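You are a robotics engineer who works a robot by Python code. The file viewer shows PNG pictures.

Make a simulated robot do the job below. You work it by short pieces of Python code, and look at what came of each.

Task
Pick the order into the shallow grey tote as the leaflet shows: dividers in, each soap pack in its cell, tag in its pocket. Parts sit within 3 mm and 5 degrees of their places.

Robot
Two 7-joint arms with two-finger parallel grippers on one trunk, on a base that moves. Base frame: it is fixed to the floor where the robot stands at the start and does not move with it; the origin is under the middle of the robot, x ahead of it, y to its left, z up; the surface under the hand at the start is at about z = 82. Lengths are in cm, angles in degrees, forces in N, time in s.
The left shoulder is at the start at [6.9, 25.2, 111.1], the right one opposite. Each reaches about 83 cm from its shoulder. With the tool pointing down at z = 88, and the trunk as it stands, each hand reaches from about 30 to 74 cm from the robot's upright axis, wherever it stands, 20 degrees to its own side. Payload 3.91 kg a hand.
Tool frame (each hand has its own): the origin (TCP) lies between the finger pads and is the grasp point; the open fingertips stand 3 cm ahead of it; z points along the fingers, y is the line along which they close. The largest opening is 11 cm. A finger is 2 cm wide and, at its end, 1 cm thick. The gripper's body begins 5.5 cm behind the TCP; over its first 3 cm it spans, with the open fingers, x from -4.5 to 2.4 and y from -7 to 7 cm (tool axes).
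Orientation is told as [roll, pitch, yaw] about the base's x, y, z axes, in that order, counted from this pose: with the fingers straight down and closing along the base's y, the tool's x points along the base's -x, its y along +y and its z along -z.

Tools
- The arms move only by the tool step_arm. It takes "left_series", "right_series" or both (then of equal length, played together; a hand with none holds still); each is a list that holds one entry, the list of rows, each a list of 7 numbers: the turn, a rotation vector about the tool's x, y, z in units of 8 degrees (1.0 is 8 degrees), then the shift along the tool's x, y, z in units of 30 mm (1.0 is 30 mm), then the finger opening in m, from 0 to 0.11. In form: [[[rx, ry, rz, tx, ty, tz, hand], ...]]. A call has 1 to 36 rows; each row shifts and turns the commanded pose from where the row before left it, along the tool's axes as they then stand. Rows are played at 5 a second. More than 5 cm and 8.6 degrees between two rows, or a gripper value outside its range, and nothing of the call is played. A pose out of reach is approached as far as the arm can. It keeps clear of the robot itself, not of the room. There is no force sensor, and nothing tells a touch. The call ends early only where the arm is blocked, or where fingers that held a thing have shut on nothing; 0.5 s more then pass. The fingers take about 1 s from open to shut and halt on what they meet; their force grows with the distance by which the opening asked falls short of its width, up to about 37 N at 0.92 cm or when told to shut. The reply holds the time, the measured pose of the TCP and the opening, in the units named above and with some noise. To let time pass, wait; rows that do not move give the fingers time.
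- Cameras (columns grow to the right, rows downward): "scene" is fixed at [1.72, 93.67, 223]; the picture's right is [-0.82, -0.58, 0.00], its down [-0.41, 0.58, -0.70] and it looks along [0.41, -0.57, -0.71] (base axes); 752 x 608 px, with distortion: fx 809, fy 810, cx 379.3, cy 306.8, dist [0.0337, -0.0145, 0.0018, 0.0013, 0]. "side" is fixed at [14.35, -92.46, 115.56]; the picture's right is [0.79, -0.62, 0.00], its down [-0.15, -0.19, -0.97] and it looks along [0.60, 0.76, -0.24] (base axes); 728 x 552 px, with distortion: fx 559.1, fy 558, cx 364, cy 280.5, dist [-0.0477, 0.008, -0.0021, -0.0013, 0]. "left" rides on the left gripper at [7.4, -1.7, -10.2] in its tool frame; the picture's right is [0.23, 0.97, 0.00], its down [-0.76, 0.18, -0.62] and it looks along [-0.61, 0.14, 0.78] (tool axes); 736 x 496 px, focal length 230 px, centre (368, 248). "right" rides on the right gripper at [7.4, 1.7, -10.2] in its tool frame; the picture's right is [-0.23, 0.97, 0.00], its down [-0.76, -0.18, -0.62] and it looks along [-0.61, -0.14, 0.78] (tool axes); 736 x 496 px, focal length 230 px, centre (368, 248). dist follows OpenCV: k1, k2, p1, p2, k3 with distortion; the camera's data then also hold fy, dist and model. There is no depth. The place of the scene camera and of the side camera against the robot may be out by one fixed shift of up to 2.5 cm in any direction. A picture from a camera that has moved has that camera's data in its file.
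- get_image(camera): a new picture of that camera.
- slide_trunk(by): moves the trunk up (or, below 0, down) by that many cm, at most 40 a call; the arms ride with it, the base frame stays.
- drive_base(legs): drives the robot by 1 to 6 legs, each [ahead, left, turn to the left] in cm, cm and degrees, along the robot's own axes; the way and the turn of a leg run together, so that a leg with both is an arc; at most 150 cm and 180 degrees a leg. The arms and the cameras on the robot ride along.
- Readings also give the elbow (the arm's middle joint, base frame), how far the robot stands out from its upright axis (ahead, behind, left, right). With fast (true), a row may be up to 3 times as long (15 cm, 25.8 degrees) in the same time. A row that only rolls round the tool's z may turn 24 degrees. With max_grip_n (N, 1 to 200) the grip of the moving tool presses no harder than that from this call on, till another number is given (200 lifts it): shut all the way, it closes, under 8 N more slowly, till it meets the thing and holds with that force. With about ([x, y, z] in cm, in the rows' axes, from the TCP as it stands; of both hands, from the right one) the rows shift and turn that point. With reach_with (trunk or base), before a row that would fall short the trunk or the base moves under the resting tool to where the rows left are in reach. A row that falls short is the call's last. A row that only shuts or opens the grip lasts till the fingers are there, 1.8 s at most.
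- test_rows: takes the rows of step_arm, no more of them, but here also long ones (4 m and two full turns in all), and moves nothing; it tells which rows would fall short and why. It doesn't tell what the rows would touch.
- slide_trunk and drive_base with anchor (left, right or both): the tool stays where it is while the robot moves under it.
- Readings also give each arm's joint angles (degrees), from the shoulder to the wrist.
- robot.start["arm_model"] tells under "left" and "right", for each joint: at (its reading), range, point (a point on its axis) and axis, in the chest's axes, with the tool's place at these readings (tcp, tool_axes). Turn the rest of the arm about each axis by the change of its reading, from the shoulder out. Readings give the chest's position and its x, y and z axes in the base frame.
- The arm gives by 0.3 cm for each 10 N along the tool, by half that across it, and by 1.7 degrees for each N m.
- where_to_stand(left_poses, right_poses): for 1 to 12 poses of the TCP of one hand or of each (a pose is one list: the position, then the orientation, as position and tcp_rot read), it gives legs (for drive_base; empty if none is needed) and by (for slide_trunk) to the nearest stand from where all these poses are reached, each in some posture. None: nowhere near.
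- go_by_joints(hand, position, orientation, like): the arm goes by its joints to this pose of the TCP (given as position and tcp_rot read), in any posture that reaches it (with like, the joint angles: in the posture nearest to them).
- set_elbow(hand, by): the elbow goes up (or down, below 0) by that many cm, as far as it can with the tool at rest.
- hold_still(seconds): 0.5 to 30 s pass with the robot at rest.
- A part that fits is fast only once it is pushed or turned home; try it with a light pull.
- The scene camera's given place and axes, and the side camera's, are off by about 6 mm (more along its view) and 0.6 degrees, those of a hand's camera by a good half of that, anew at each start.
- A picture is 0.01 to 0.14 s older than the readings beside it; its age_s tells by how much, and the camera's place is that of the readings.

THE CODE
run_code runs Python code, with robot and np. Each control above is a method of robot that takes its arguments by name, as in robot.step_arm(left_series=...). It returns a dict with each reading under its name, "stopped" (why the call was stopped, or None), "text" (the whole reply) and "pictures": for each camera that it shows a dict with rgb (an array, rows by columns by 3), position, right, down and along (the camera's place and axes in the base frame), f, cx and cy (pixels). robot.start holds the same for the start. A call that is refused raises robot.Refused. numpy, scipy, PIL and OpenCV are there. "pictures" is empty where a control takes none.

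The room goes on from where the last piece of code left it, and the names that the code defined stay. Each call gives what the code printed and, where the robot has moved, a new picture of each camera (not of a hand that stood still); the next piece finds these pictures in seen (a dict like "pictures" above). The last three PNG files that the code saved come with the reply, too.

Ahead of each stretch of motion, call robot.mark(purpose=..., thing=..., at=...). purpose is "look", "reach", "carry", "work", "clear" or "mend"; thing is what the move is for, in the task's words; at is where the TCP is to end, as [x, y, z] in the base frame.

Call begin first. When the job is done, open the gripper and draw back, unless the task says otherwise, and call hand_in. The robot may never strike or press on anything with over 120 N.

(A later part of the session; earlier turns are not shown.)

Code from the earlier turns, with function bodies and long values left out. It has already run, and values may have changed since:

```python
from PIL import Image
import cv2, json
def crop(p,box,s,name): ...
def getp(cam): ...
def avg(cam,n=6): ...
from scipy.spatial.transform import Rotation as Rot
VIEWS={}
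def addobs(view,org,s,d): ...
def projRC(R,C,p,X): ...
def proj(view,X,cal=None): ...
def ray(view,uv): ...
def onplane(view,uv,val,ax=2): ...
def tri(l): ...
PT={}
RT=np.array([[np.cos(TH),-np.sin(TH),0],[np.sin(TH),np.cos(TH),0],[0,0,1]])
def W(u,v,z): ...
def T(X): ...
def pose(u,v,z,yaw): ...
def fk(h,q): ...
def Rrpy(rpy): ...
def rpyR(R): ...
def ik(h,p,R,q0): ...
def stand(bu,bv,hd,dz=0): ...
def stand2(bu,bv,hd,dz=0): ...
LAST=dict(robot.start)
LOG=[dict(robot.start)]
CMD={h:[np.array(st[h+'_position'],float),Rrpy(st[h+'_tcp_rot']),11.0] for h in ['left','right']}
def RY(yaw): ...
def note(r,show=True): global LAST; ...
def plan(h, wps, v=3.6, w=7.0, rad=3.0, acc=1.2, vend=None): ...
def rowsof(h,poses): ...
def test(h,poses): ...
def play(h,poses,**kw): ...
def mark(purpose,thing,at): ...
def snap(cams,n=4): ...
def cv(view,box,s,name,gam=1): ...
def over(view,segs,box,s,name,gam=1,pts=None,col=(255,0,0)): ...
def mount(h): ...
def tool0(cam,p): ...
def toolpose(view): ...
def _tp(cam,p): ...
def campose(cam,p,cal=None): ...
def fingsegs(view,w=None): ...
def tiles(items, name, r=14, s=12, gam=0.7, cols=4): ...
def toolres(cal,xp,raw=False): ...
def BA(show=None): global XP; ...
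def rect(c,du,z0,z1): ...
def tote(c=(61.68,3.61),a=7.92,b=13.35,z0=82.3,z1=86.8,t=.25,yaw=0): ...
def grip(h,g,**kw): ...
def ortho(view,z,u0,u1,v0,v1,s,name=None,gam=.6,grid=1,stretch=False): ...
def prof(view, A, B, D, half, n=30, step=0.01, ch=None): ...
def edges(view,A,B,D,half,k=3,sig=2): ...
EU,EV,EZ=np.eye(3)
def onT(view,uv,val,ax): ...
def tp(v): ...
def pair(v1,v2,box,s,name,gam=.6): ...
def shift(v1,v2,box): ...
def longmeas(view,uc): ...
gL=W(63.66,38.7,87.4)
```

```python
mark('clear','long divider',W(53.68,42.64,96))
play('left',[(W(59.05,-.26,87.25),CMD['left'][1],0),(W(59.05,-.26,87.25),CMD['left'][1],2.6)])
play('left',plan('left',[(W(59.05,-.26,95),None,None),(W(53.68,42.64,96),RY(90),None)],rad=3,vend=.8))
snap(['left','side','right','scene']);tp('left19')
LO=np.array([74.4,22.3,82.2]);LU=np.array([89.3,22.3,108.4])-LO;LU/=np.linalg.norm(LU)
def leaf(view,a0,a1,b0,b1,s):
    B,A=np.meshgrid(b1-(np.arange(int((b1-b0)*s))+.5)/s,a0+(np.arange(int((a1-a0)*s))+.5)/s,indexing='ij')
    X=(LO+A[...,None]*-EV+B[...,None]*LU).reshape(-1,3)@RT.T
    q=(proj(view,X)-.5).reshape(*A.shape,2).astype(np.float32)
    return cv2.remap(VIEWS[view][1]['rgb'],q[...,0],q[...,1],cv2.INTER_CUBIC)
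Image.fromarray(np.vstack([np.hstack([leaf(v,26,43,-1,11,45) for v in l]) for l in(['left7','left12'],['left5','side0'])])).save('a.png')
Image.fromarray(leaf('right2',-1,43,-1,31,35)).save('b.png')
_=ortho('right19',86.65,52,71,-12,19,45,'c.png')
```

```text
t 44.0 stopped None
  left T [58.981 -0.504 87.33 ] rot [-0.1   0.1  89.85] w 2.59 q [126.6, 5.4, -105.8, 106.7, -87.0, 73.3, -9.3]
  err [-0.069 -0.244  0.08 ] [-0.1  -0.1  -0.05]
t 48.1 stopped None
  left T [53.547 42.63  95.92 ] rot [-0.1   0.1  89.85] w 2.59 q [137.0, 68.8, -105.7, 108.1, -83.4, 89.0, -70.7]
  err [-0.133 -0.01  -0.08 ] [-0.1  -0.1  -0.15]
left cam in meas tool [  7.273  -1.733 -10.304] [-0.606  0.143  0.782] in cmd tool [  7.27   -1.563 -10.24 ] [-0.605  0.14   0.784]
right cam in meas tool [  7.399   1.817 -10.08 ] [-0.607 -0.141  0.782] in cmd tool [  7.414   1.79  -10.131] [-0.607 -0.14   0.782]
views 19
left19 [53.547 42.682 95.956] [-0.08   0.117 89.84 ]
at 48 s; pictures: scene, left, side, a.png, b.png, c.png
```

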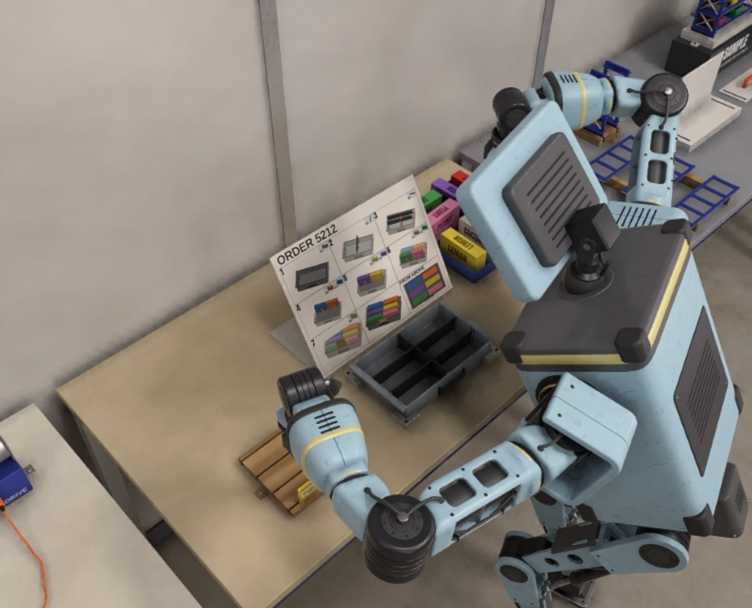

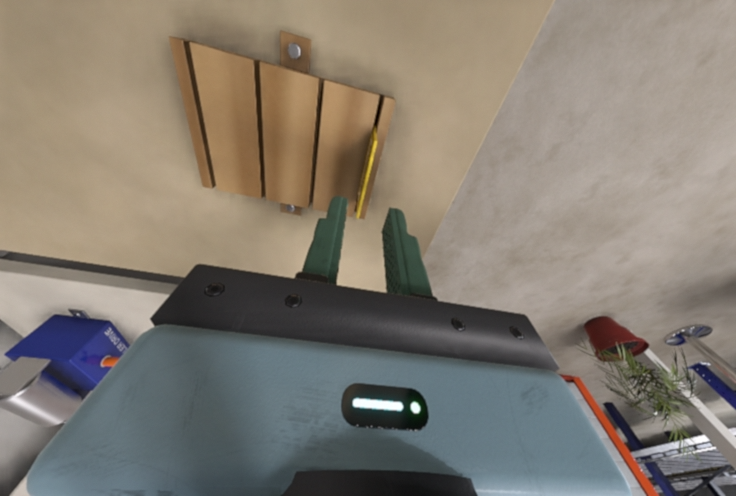

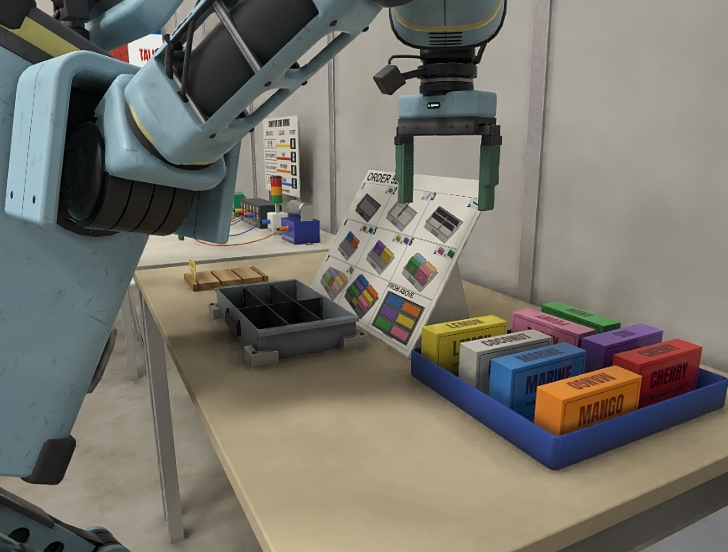

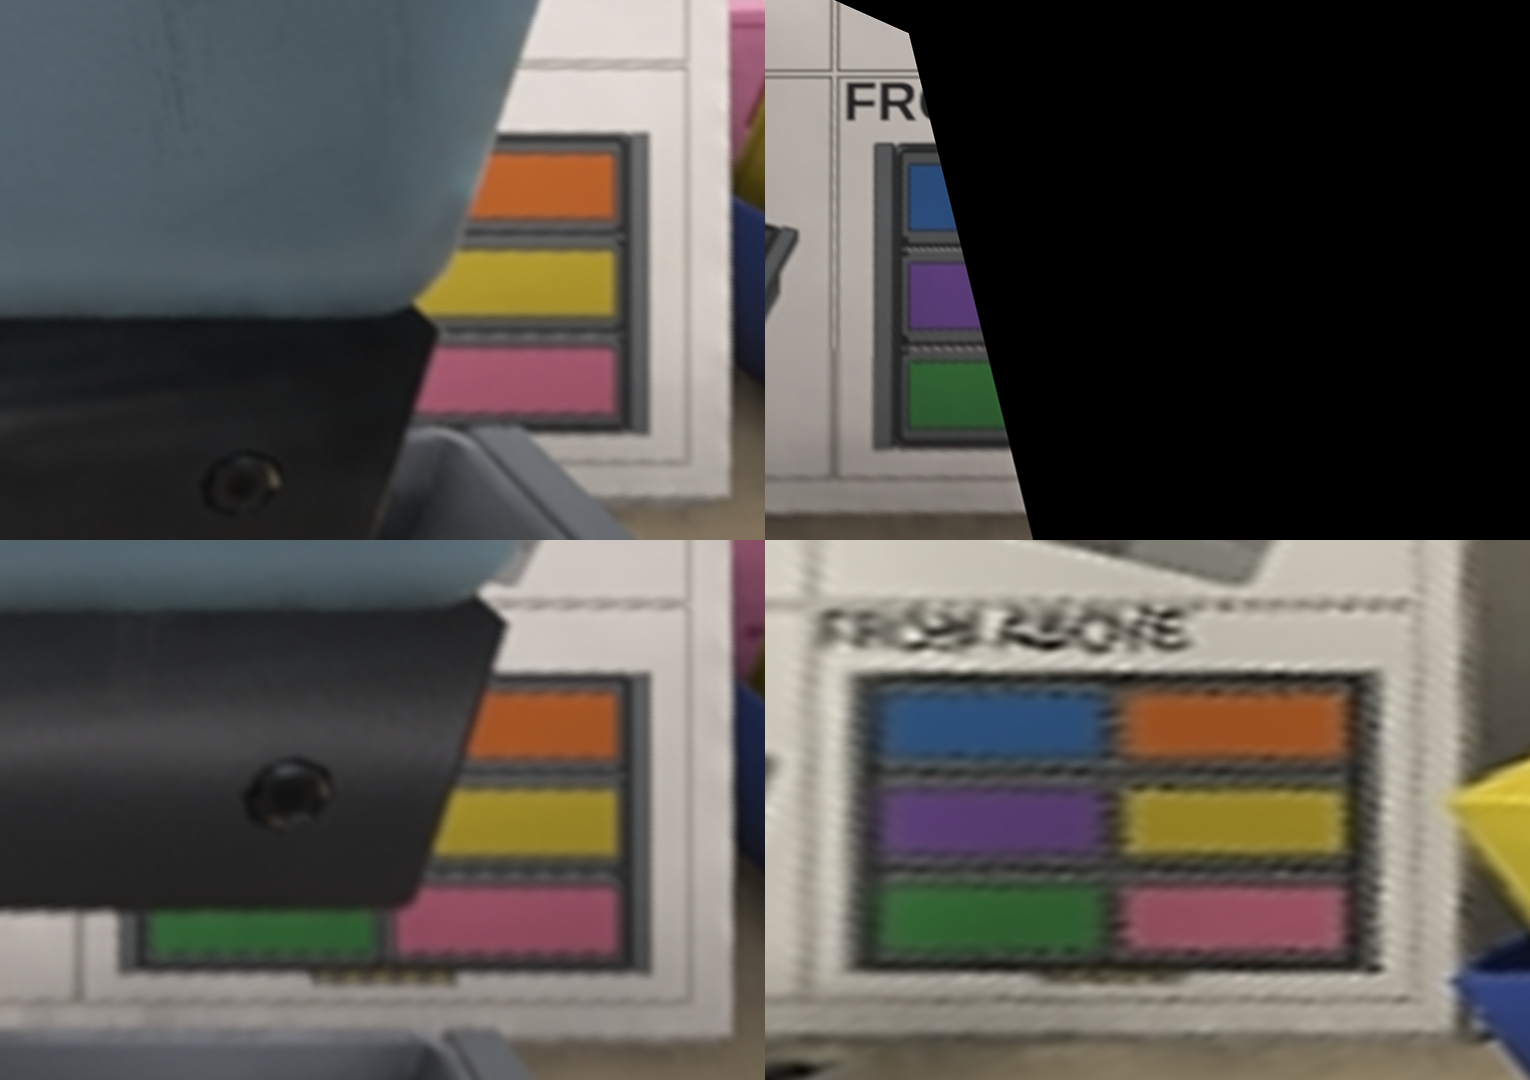

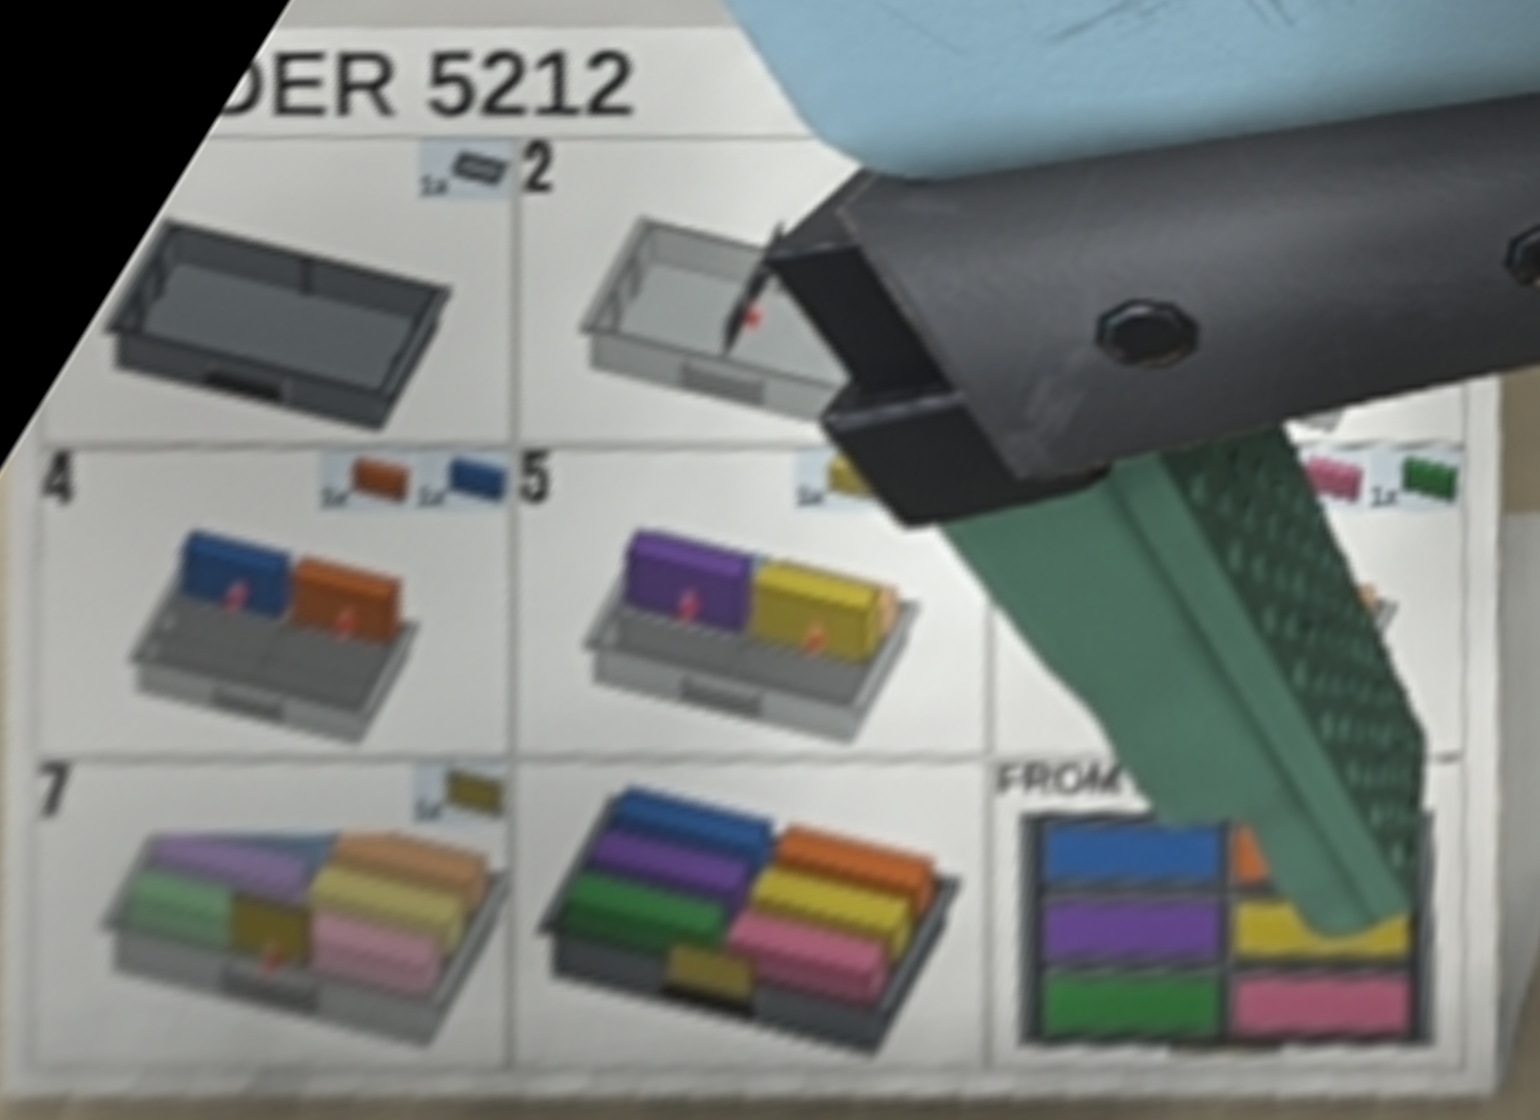

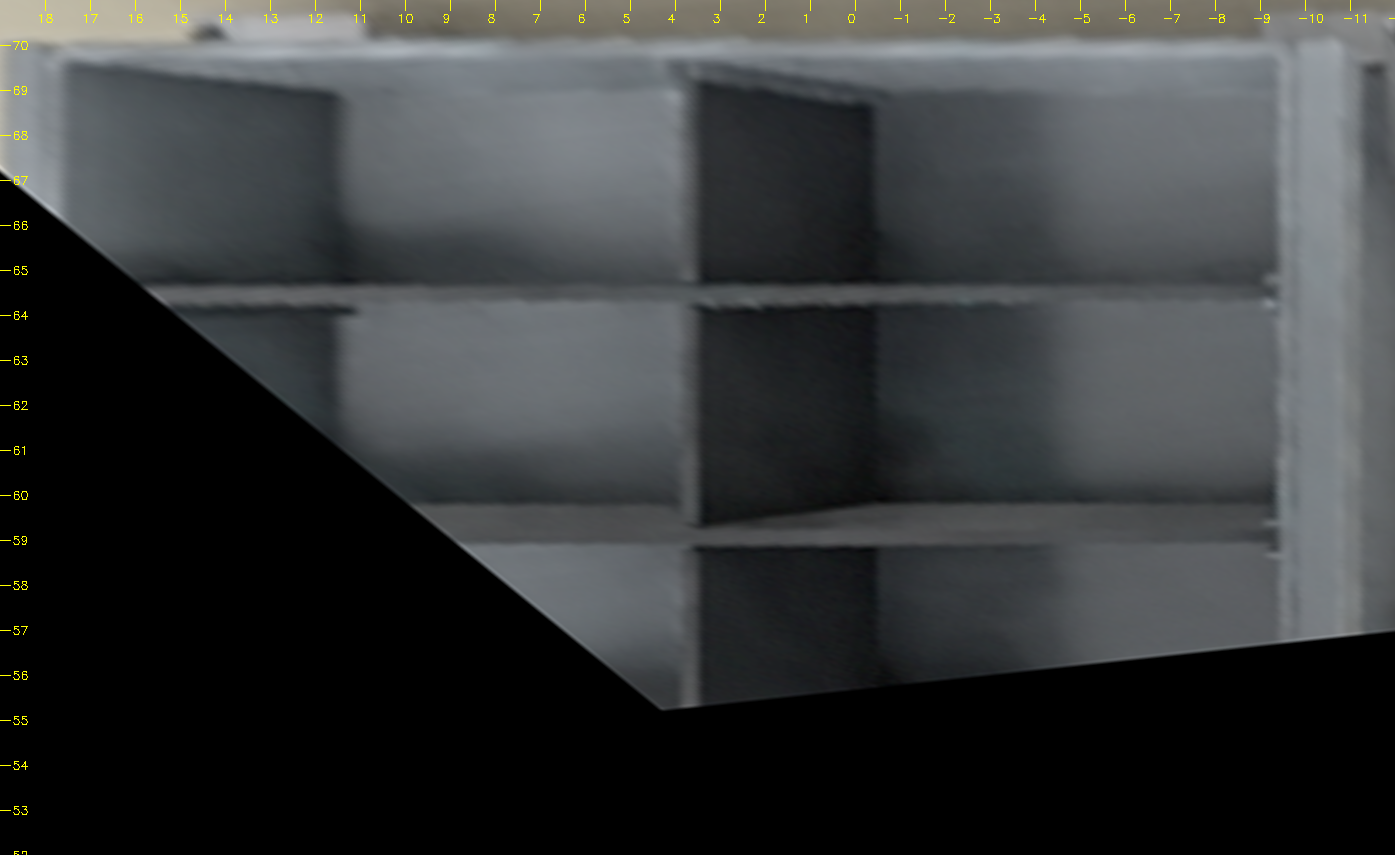

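```python
PK={}
for k in ['man','mar','lem','iri','peo','min','coc','che']:
    c={s:T(PT[k+'_'+s]) for s in['nl','nr','fl','fr']}; m=np.mean(list(c.values()),0)
    du=(c['fl']+c['fr']-c['nl']-c['nr'])/2; dv=(c['nl']+c['fl']-c['nr']-c['fr'])/2
    d=du if np.linalg.norm(du)>np.linalg.norm(dv) else dv
    PK[k]=np.r_[m,np.degrees(np.arctan2(d[1],d[0]))]; print(k,PK[k],np.linalg.norm(du).round(2),np.linalg.norm(dv).round(2))
CELL=dict(man=(67.02,-3.105),mar=(67.02,10.385),lem=(61.64,-3.105),iri=(61.64,10.385),peo=(56.27,-3.105),min=(56.27,10.385))
def trip(k):
    u,v,z,y=PK[k];cu,cv_=CELL[k]
    return [(W(u,v,101),RY(y),5),(W(u,v,90.6),RY(y),5),(W(u,v,101),RY(y),5),(W(68,-28,101),RY(75),5),(W(cu,cv_,101),RY(90),5),(W(cu,cv_,90.6),RY(90),5),(W(cu,cv_,97),RY(90),5)]
test('right',trip('man')+trip('mar'))
print(LAST['right_joint angles'],LAST['chest position'],LAST['chest axes'])
cr=np.array(LAST['chest axes']).T;cp=np.array(LAST['chest position'])
for q0 in ([118,70,-94,90,90,-85,0],LAST['right_joint angles']):
    q,e,mg,pts=ik('right',cr.T@(W(78.7,-50,101)-cp),cr.T@RY(0),q0);print(q,e,mg,T(cr@pts[3]+cp))
```

```text
man [ 78.649 -49.701  89.536   0.155] 12.19 3.46
mar [ 79.269 -41.361  89.595   0.45 ] 12.06 3.51
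lem [ 78.504 -27.583  89.536  -1.118] 12.16 3.63
iri [ 94.592 -41.09   89.557   1.696] 12.11 3.46
peo [ 90.576 -32.061  89.581  93.713] 3.62 12.19
min [ 96.711 -31.444  89.556  89.566] 3.71 12.04
coc [ 79.3   -35.377  89.546  -1.473] 12.14 3.54
che [ 93.293 -47.345  89.537  -0.653] 12.02 3.48
14 rows: right hand would fall short: row 5, 6, 7, 12, 13, 14 (row 5: joint 2 at its end (1 is at the shoulder); short by 2.3 cm and 2.0 degrees; another posture of the arm reaches the last pose; with reach_with the robot looks for a place from which the rows are in reach)
[16.2, 122.7, 26.1, 114.8, 123.4, -85.9, 34.8] [24.5, -12.3, 112.2] [[0.8676, 0.1216, -0.4822], [-0.1388, 0.9903, 0.0], [0.4776, 0.067, 0.876]]
[ 112.386   88.296  -68.364   95.733   91.361 -105.131   26.713] 2.9726550171975303e-06 9.869137860848227 [ 50.873 -60.637 111.909]
[ 29.188 110.478  -5.53   95.724 110.007 -83.188  22.591] 2.696271173042276e-06 31.812065332150453 [ 49.337 -59.161 122.609]
at 48 s; pictures: scene, side
```

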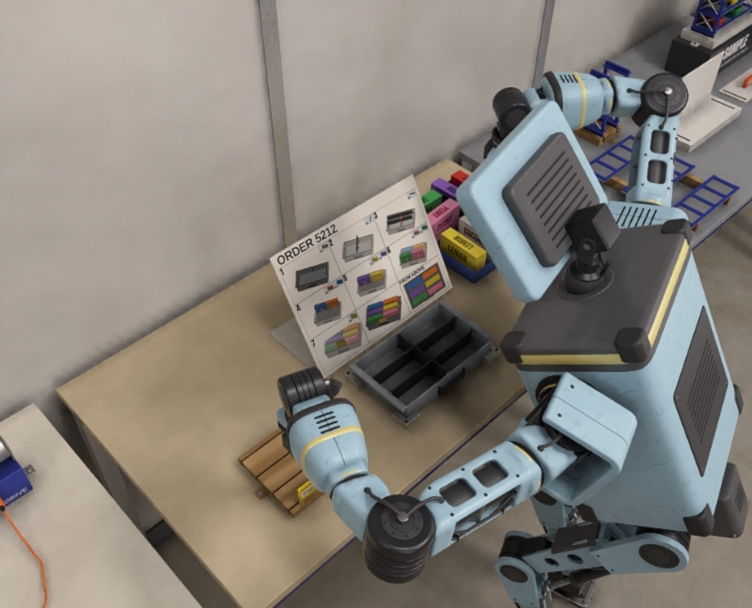

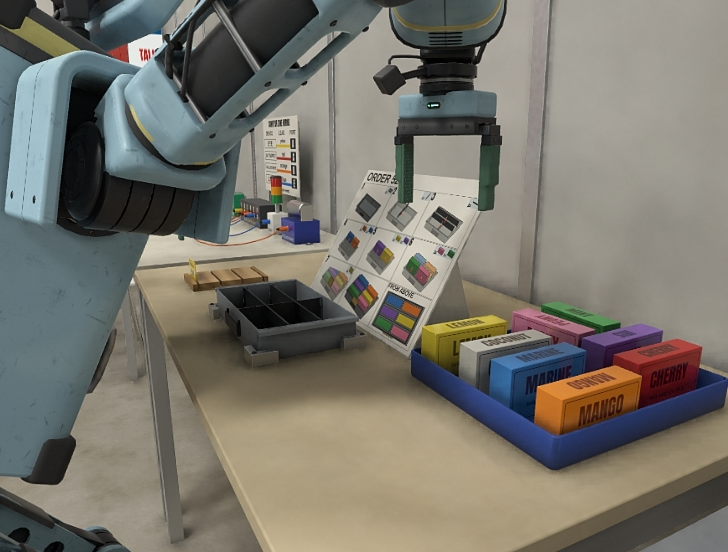

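```python
q0=np.array(LAST['right_joint angles'])
def ik0(h,p,R,q):
    q=np.array(q,float)
    for it in range(50):
        pp,RR,pts,ax=fk(h,q);e=np.r_[p-pp,20*Rot.from_matrix(R@RR.T).as_rotvec()]
        J=np.vstack([np.cross(ax,pp-pts).T,20*ax.T]);q+=np.degrees(np.linalg.pinv(J)@e)*.5
    return q
q1=ik0('right',cr.T@(W(78.65,-49.7,101)-cp),cr.T@RY(0),[102,95,-66,96,97,-97,25]);print(q1)
for s in np.linspace(0,1,11):
    p,R,pts,_=fk('right',q0+(q1-q0)*s);print(T(cr@p+cp),rpyR(cr@R).round(0),T(cr@pts[3]+cp).round(0))
```

```text
[ 105.538   88.08   -61.268   96.172   91.25  -105.399   27.283]
[ 71.835 -30.724 109.72 ] [0. 0. 8.] [ 52. -54. 129.]
[ 72.879 -35.303 110.419] [-0. -2.  2.] [ 49. -56. 128.]
[ 73.436 -39.521 110.476] [ 0. -4. -3.] [ 48. -58. 126.]
[ 73.712 -43.183 109.893] [ 1. -5. -7.] [ 46. -60. 124.]
[ 73.901 -46.148 108.763] [  2.  -5. -10.] [ 45. -61. 122.]
[ 74.163 -48.344 107.25 ] [  3.  -4. -13.] [ 45. -62. 119.]
[ 74.607 -49.766 105.559] [  4.  -3. -14.] [ 46. -62. 117.]
[ 75.289 -50.477 103.904] [  4.  -2. -14.] [ 46. -62. 115.]
[ 76.214 -50.594 102.485] [  3.  -1. -14.] [ 48. -62. 114.]
[ 77.353 -50.274 101.473] [  2.  -1. -13.] [ 49. -61. 112.]
[ 78.651 -49.697 100.999] [ -0.  -0. -11.] [ 51. -61. 112.]
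at 48 s; pictures: none, as the robot has not moved
```

```python
mark('reach','mango soap pack',W(78.65,-49.7,90.6))
r=note(robot.go_by_joints(hand='right',position=[float(x) for x in W(78.65,-49.7,101)],orientation=[0,0,-11.15],like=[float(x) for x in q1]))
CMD['right']=[W(78.65,-49.7,101),RY(0),11.0]
snap(['right','side']);tp('right20')
def box(c,yaw,zt,L=12.12,Wd=3.58,H=7.1):
    a=np.radians(yaw);e=np.array([np.cos(a),np.sin(a)])*L/2;f=np.array([-np.sin(a),np.cos(a)])*Wd/2;c=np.array(c[:2])
    P=[c+e+f,c+e-f,c-e-f,c-e+f]
    return [(W(*P[i],zt),W(*P[(i+1)%4],zt)) for i in range(4)]+([(W(*p,zt),W(*p,zt-H)) for p in P] if H else [])
over('right20',sum([box(PK[k],PK[k][3],89.55,H=0) for k in PK],[]),(260,30,660,330),4,'a.png')
test('right',trip('man')+trip('mar')+trip('lem'))
```

```text
t 51.8 stopped None
  left T [53.563 42.602 95.94 ] rot [-0.1   0.1  89.85] w 2.59 q [137.2, 68.8, -105.6, 108.2, -83.3, 89.2, -70.6]
  right T [ 78.604 -49.596 101.03 ] rot [0.1  0.2  0.15] w 10.96 q [88.5, 87.6, -43.2, 96.2, 90.7, -106.5, 27.2]
right cam in meas tool [  7.264   1.465 -10.142] [-0.609 -0.14   0.781] in cmd tool [  7.278   1.533 -10.2  ] [-0.607 -0.137  0.783]
views 20
right20 [ 78.671 -49.722 100.991] [0.115 0.118 0.226]
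21 rows: every row is in reach
at 52 s; pictures: scene, right, side, a.png
```

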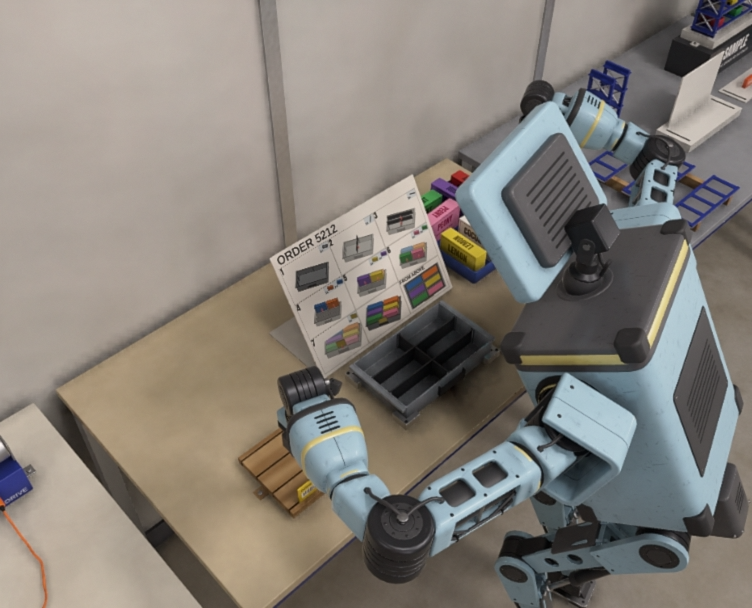

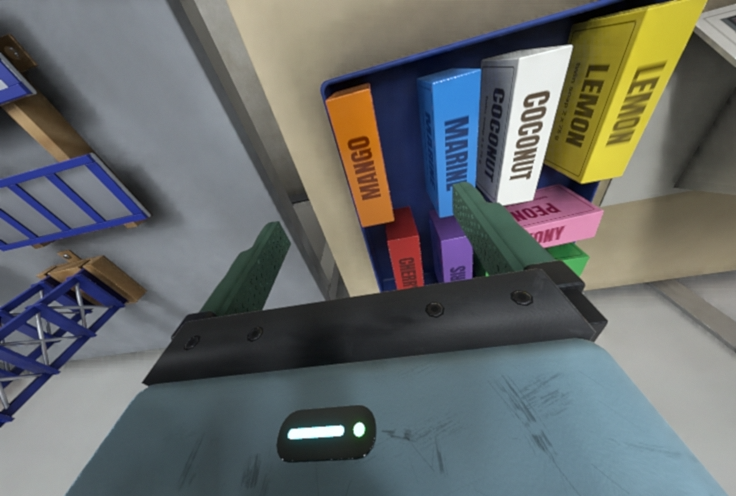

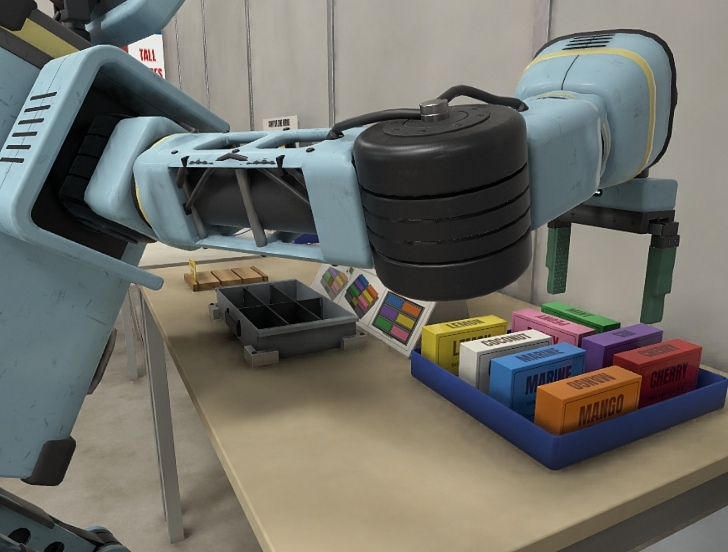

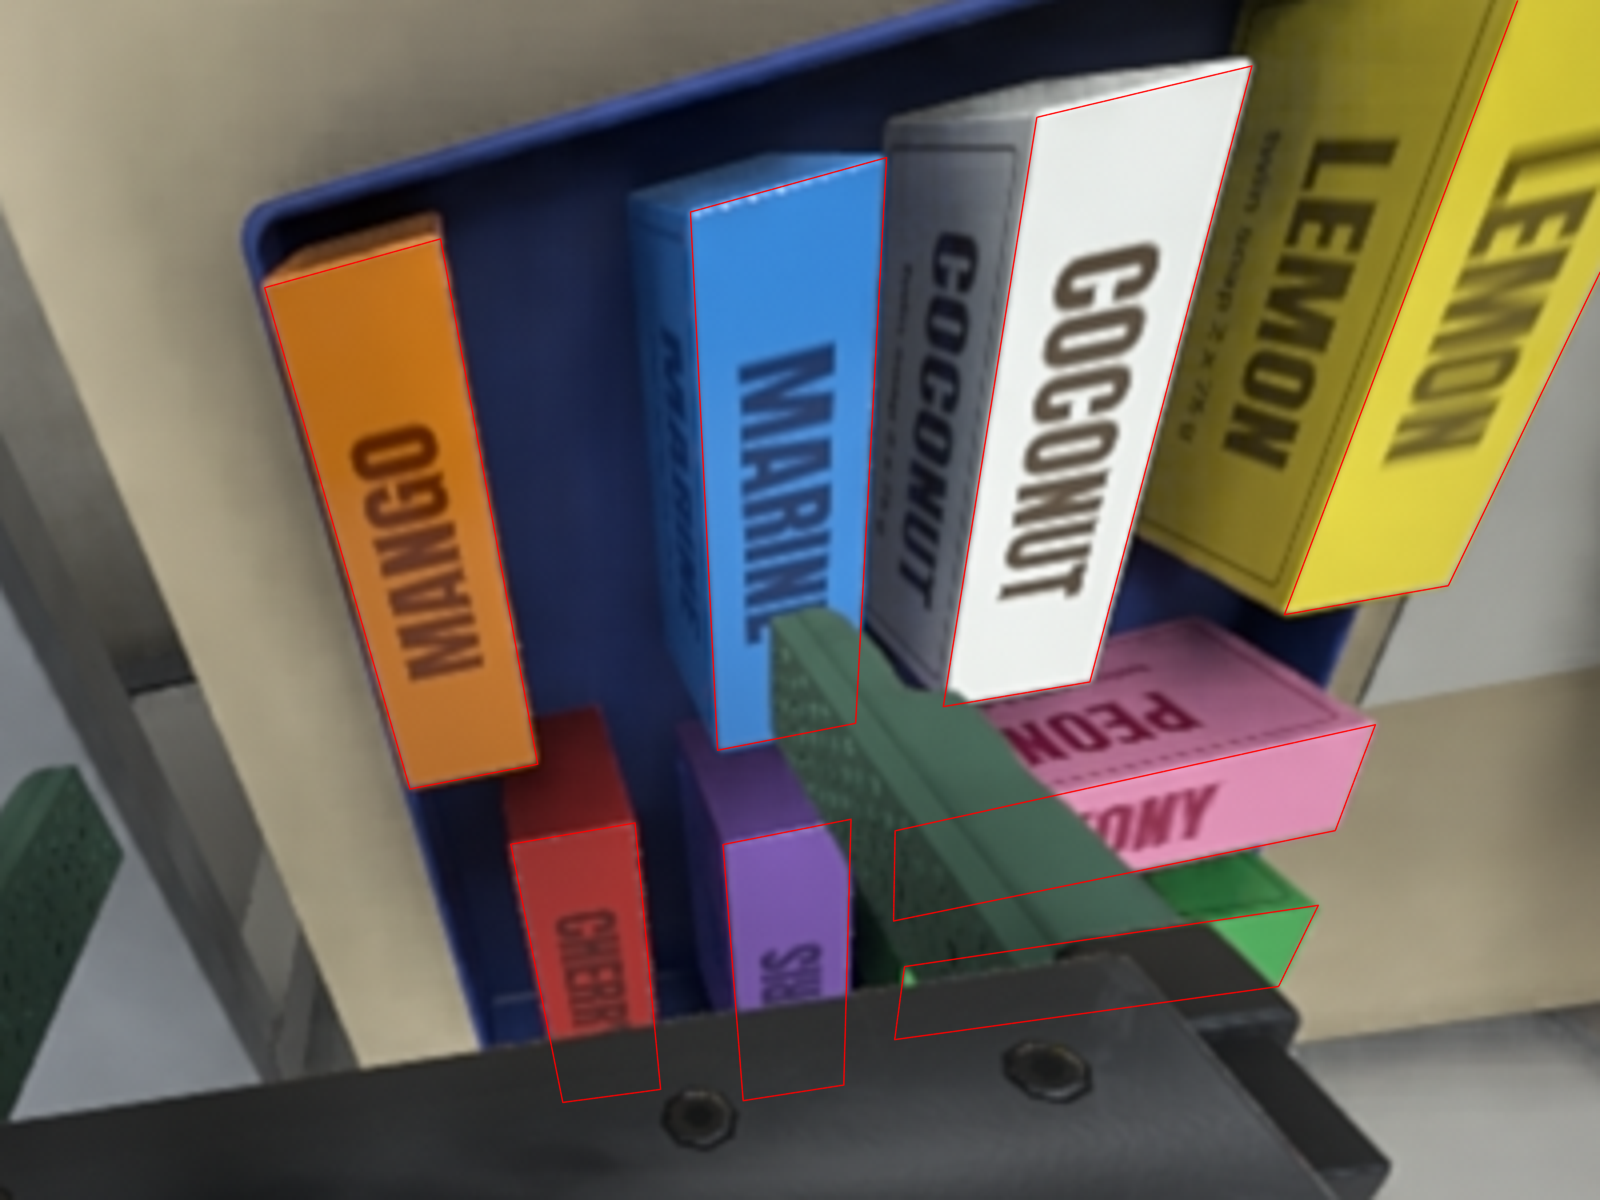

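```python
ZG=90.55
u,v,_,y=PK['man']
play('right',plan('right',[(W(u,v,94.5),RY(y),5.2),(W(u,v,ZG),None,None)],v=1.8,vend=.6))
snap(['right']);tp('right21')
over('right21',sum([box(PK[k],PK[k][3],89.55,H=0) for k in ['man','mar']],[]),(240,20,620,340),4,'a.png')
```

```text
t 53.6 stopped None
  right T [ 78.654 -49.953  92.41 ] rot [ 1.4  -0.5  -0.05] w 5.13 q [78.4, 90.7, -49.8, 97.5, 91.5, -88.6, 26.0]
  err [ 0.005 -0.252  1.86 ] [ 1.4   -0.499 -0.199]
right cam in meas tool [  7.372   1.941 -10.13 ] [-0.608 -0.14   0.782] in cmd tool [  7.45    1.468 -11.97 ] [-0.614 -0.123  0.779]
views 21
right21 [ 78.663 -49.84   92.365] [ 1.398 -0.532  0.046]
at 54 s; pictures: scene, right, side, a.png
```

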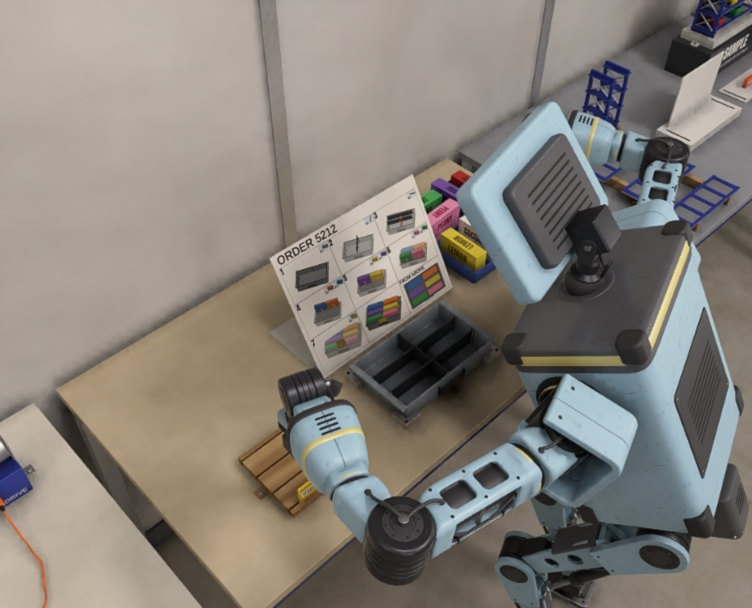

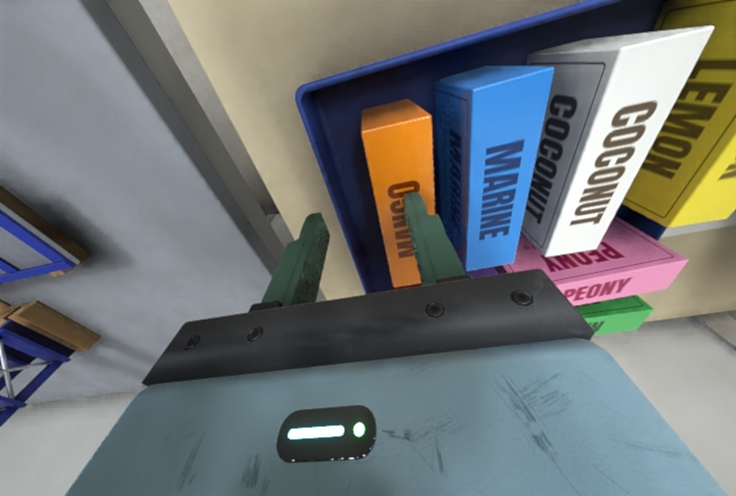

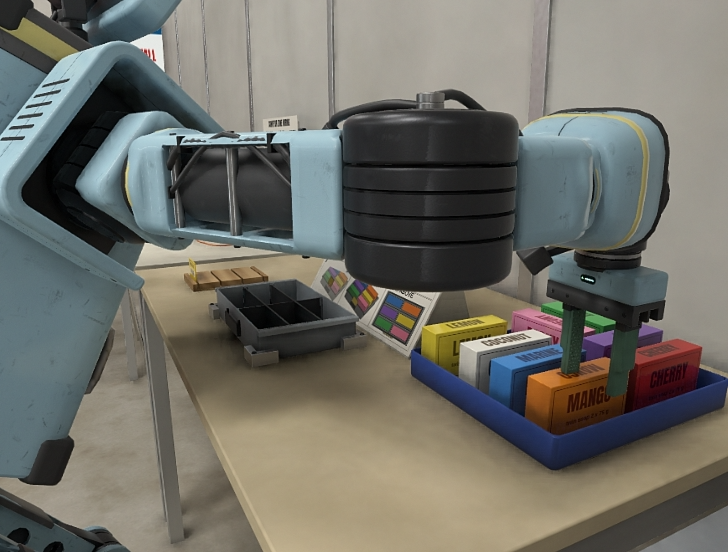

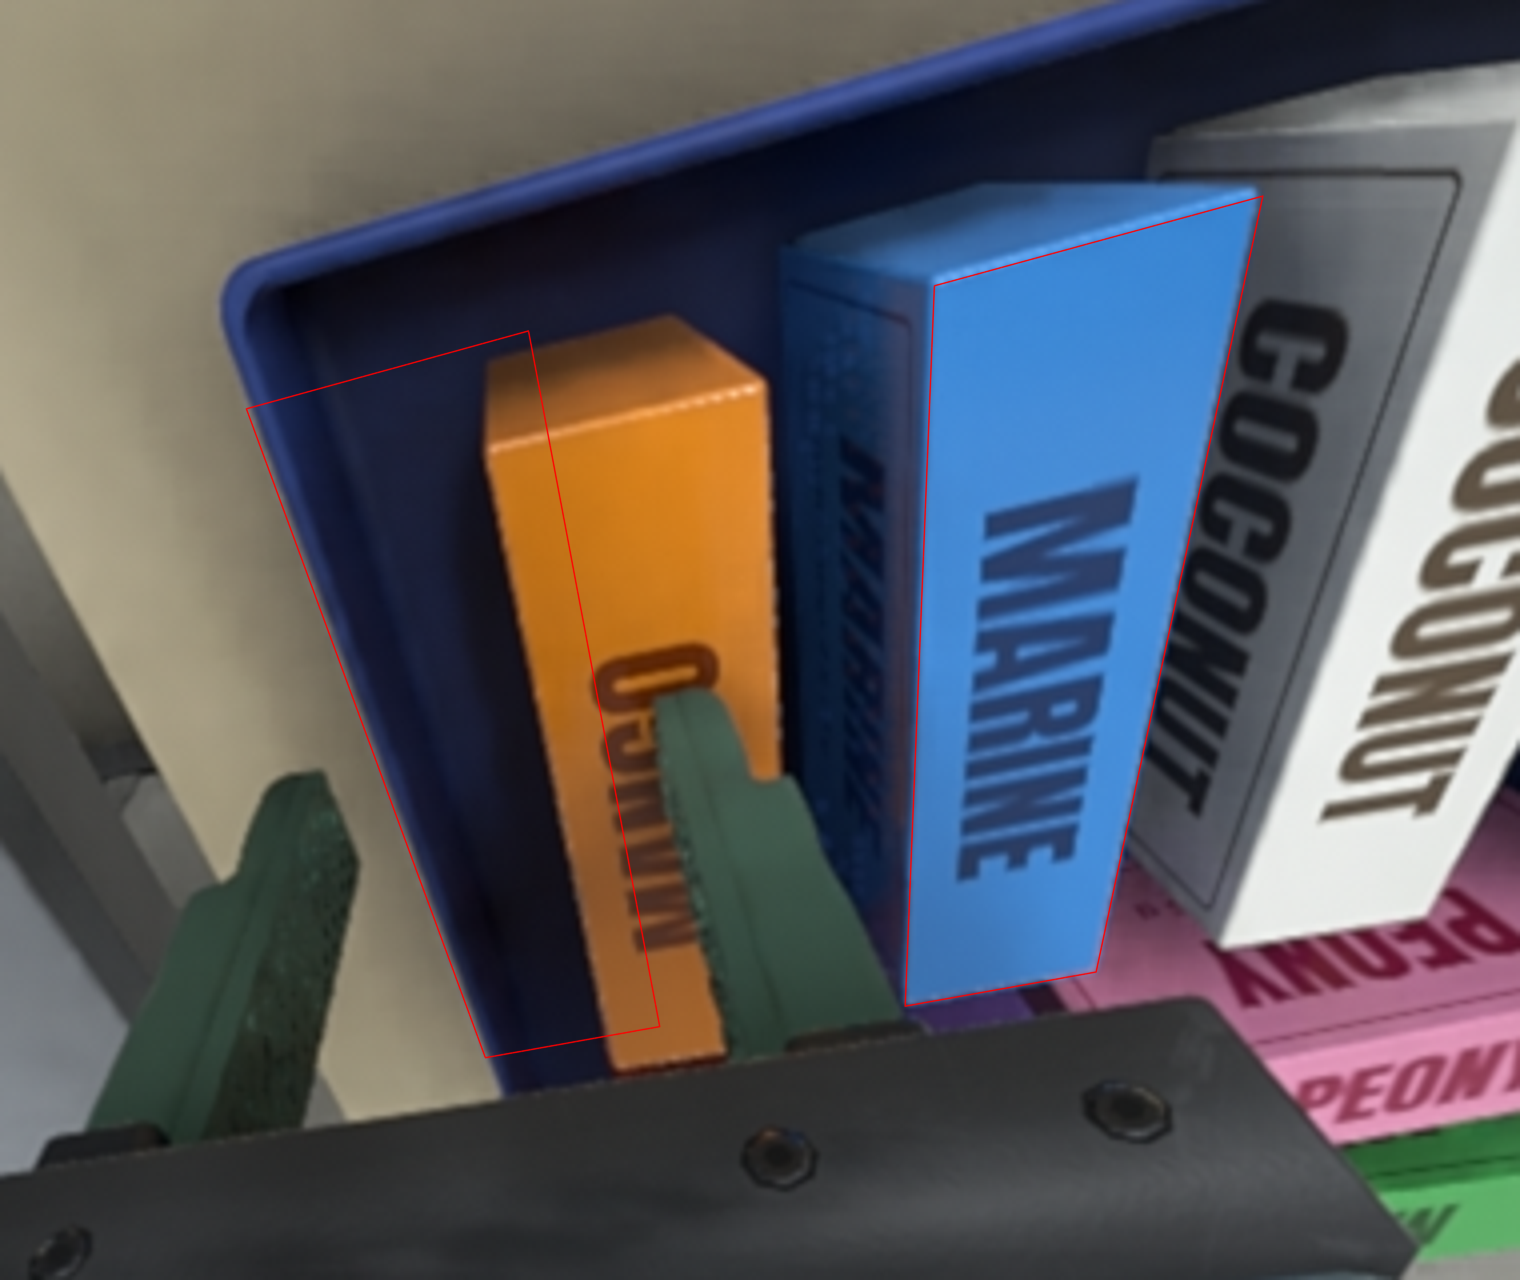

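```python
print(LOG[-1]['text'])
mark('mend','mango soap pack',W(u,v,93.5))
r=play('right',plan('right',[(W(u,v,93.5),None,None)],v=.5,acc=.3))
print(r['right_elbow'],r['chest position'])
snap(['right','side']);tp('right22')
_=ortho('right22',89.55,70,90,-54,-30,55,'a.png',gam=1)
```

```text
time_s: 53.6
left_position: [60.72, 31.52, 95.93]
left_tcp_rot: [-0.2, 0.2, 78.7]
left_width: 2.59
left_joint angles: [137.1, 68.8, -105.6, 108.2, -83.4, 89.1, -70.6]
left_elbow: [32.88, 44.55, 115.15]
right_position: [67.51, -64.22, 92.41]
right_tcp_rot: [1.4, -0.5, -11.2]
right_width: 5.13
right_joint angles: [78.4, 90.7, -49.8, 97.5, 91.5, -88.6, 26.0]
right_elbow: [37.04, -69.39, 111.36]
right joints allow a turn about the tool's z of: [140.0, -200.0]
trunk travel left (down, up): [-37.5, 13.9]
robot x, y, heading: [19.63, -13.05, 8.1]
stands out: [53.0, 30.1, 62.5, 64.8]
chest position: [24.43, -12.18, 112.16]
chest axes: [[0.8679, 0.1205, -0.4819], [-0.1385, 0.9904, -0.0017], [0.4771, 0.0682, 0.8762]]
t 55.5 stopped None
  right T [ 78.724 -49.684  93.42 ] rot [0.   0.1  0.05] w 5.23 q [79.3, 90.3, -48.3, 98.2, 90.6, -92.2, 27.0]
  err [ 0.075  0.016 -0.08 ] [-0.     0.1   -0.105]
[37.32, -69.76, 111.13] [24.62, -12.27, 112.12]
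right cam in meas tool [  7.439   1.724 -10.327] [-0.605 -0.138  0.784] in cmd tool [  7.343   1.753 -10.26 ] [-0.603 -0.139  0.785]
views 22
right22 [ 78.689 -49.675  93.462] [0.073 0.182 0.144]
at 55 s; pictures: scene, right, side, a.png
```

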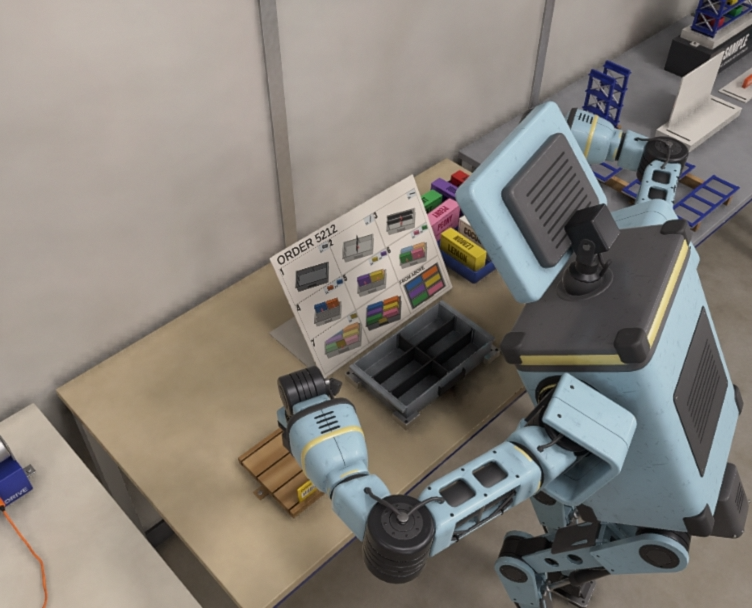

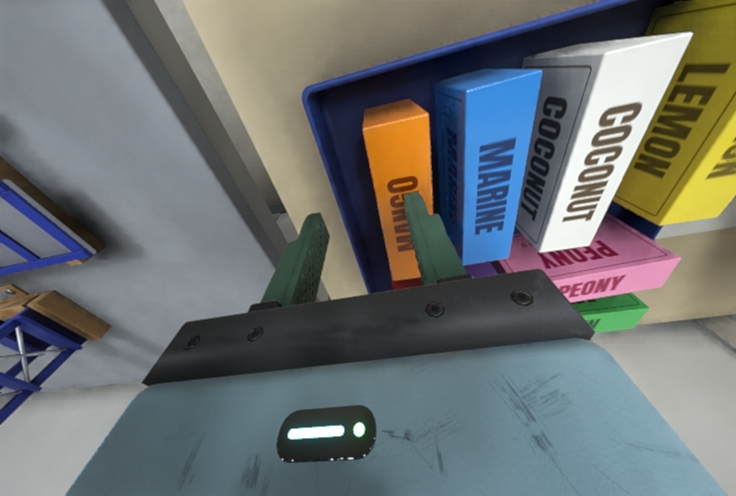

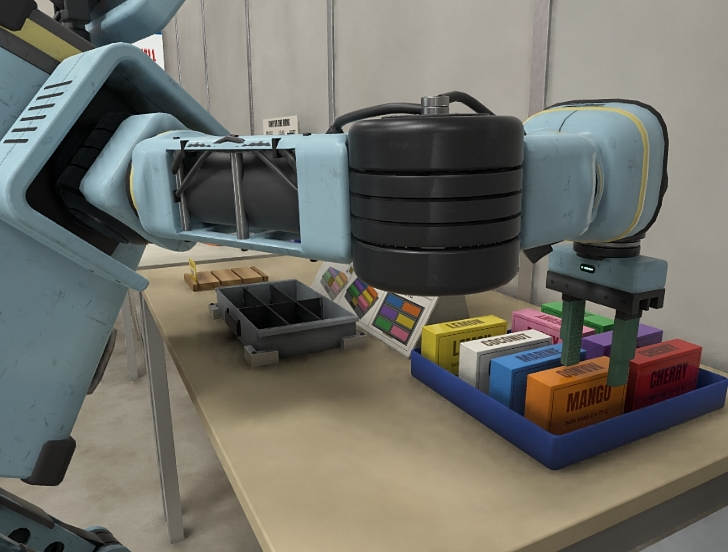

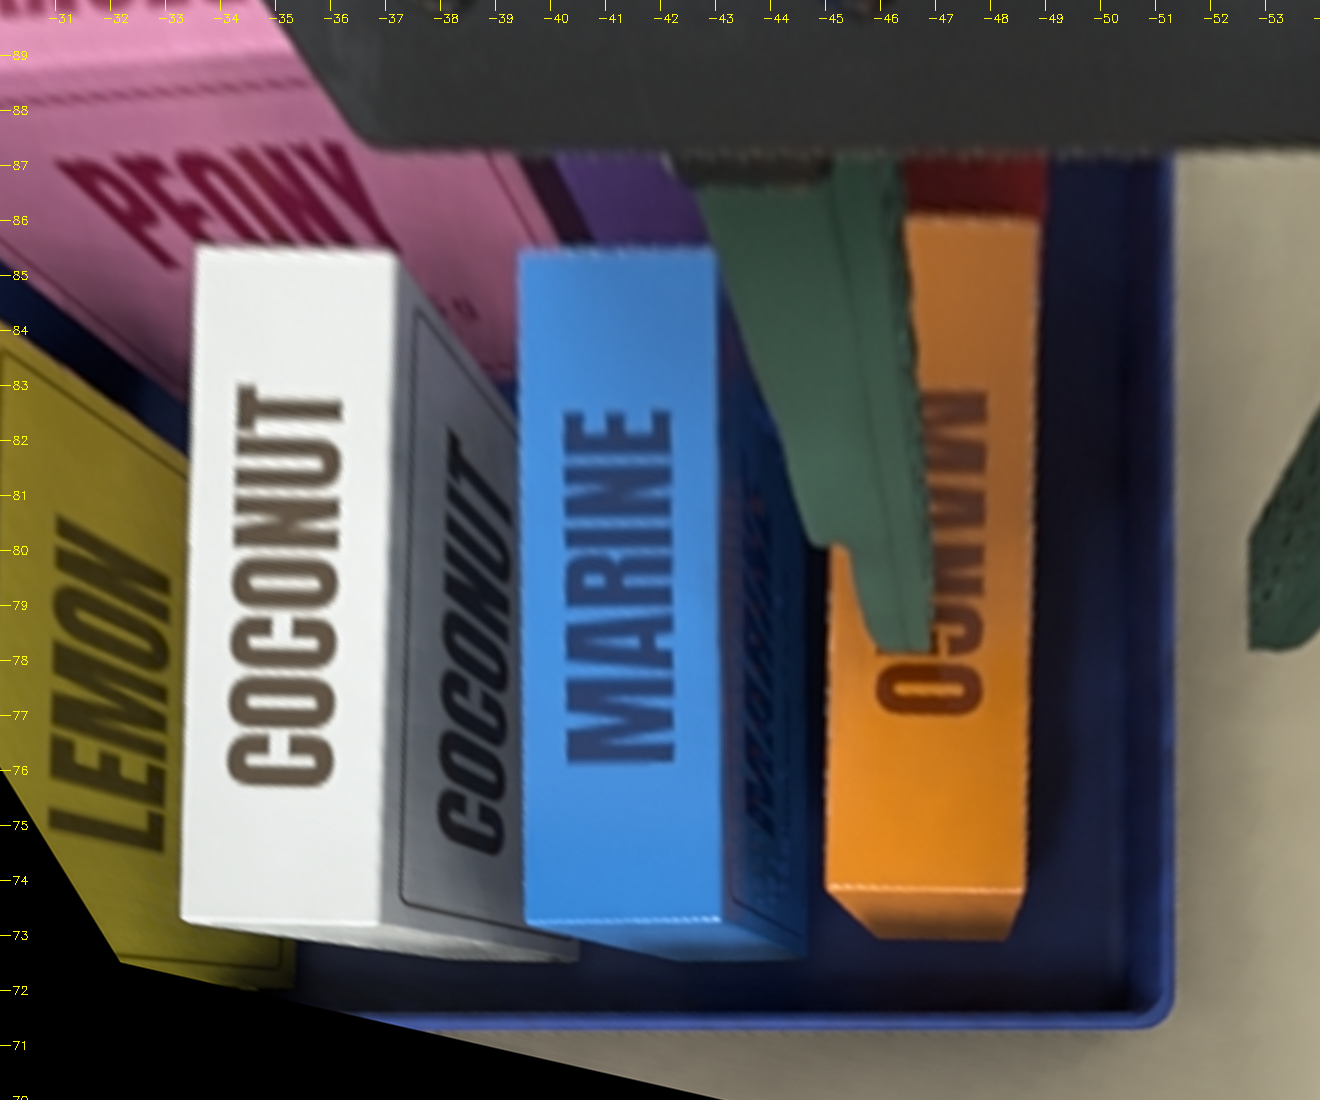

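```python
PK['man']=np.array([79.85,-47.03,89.55,-1.35]);u,v,_,y=PK['man']
mark('mend','mango soap pack',W(u,v,ZG))
r=play('right',plan('right',[(W(u,v,93.8),RY(y),4.7),(W(u,v,93.0),None,None)],v=.5,acc=.3,rad=.5))
print(T(r['right_elbow']))
snap(['right']);tp('right23')
over('right23',sum([box(PK[k],PK[k][3],89.55,H=0) for k in ['man','mar']],[]),(240,20,620,340),4,'a.png')
```

```text
t 57.7 stopped None
  right T [ 79.849 -46.914  93.06 ] rot [ 0.    0.2  -1.45] w 4.93 q [80.2, 85.2, -46.9, 98.0, 87.8, -95.0, 32.1]
  err [-0.001  0.116  0.06 ] [ 0.005  0.2   -0.1  ]
[ 52.153 -60.028 109.28 ]
right cam in meas tool [  7.227   1.733 -10.235] [-0.606 -0.142  0.782] in cmd tool [  7.191   1.861 -10.32 ] [-0.604 -0.143  0.784]
views 23
right23 [ 79.926 -46.913  93.062] [ 0.027  0.196 -1.462]
at 58 s; pictures: scene, right, side, a.png
```

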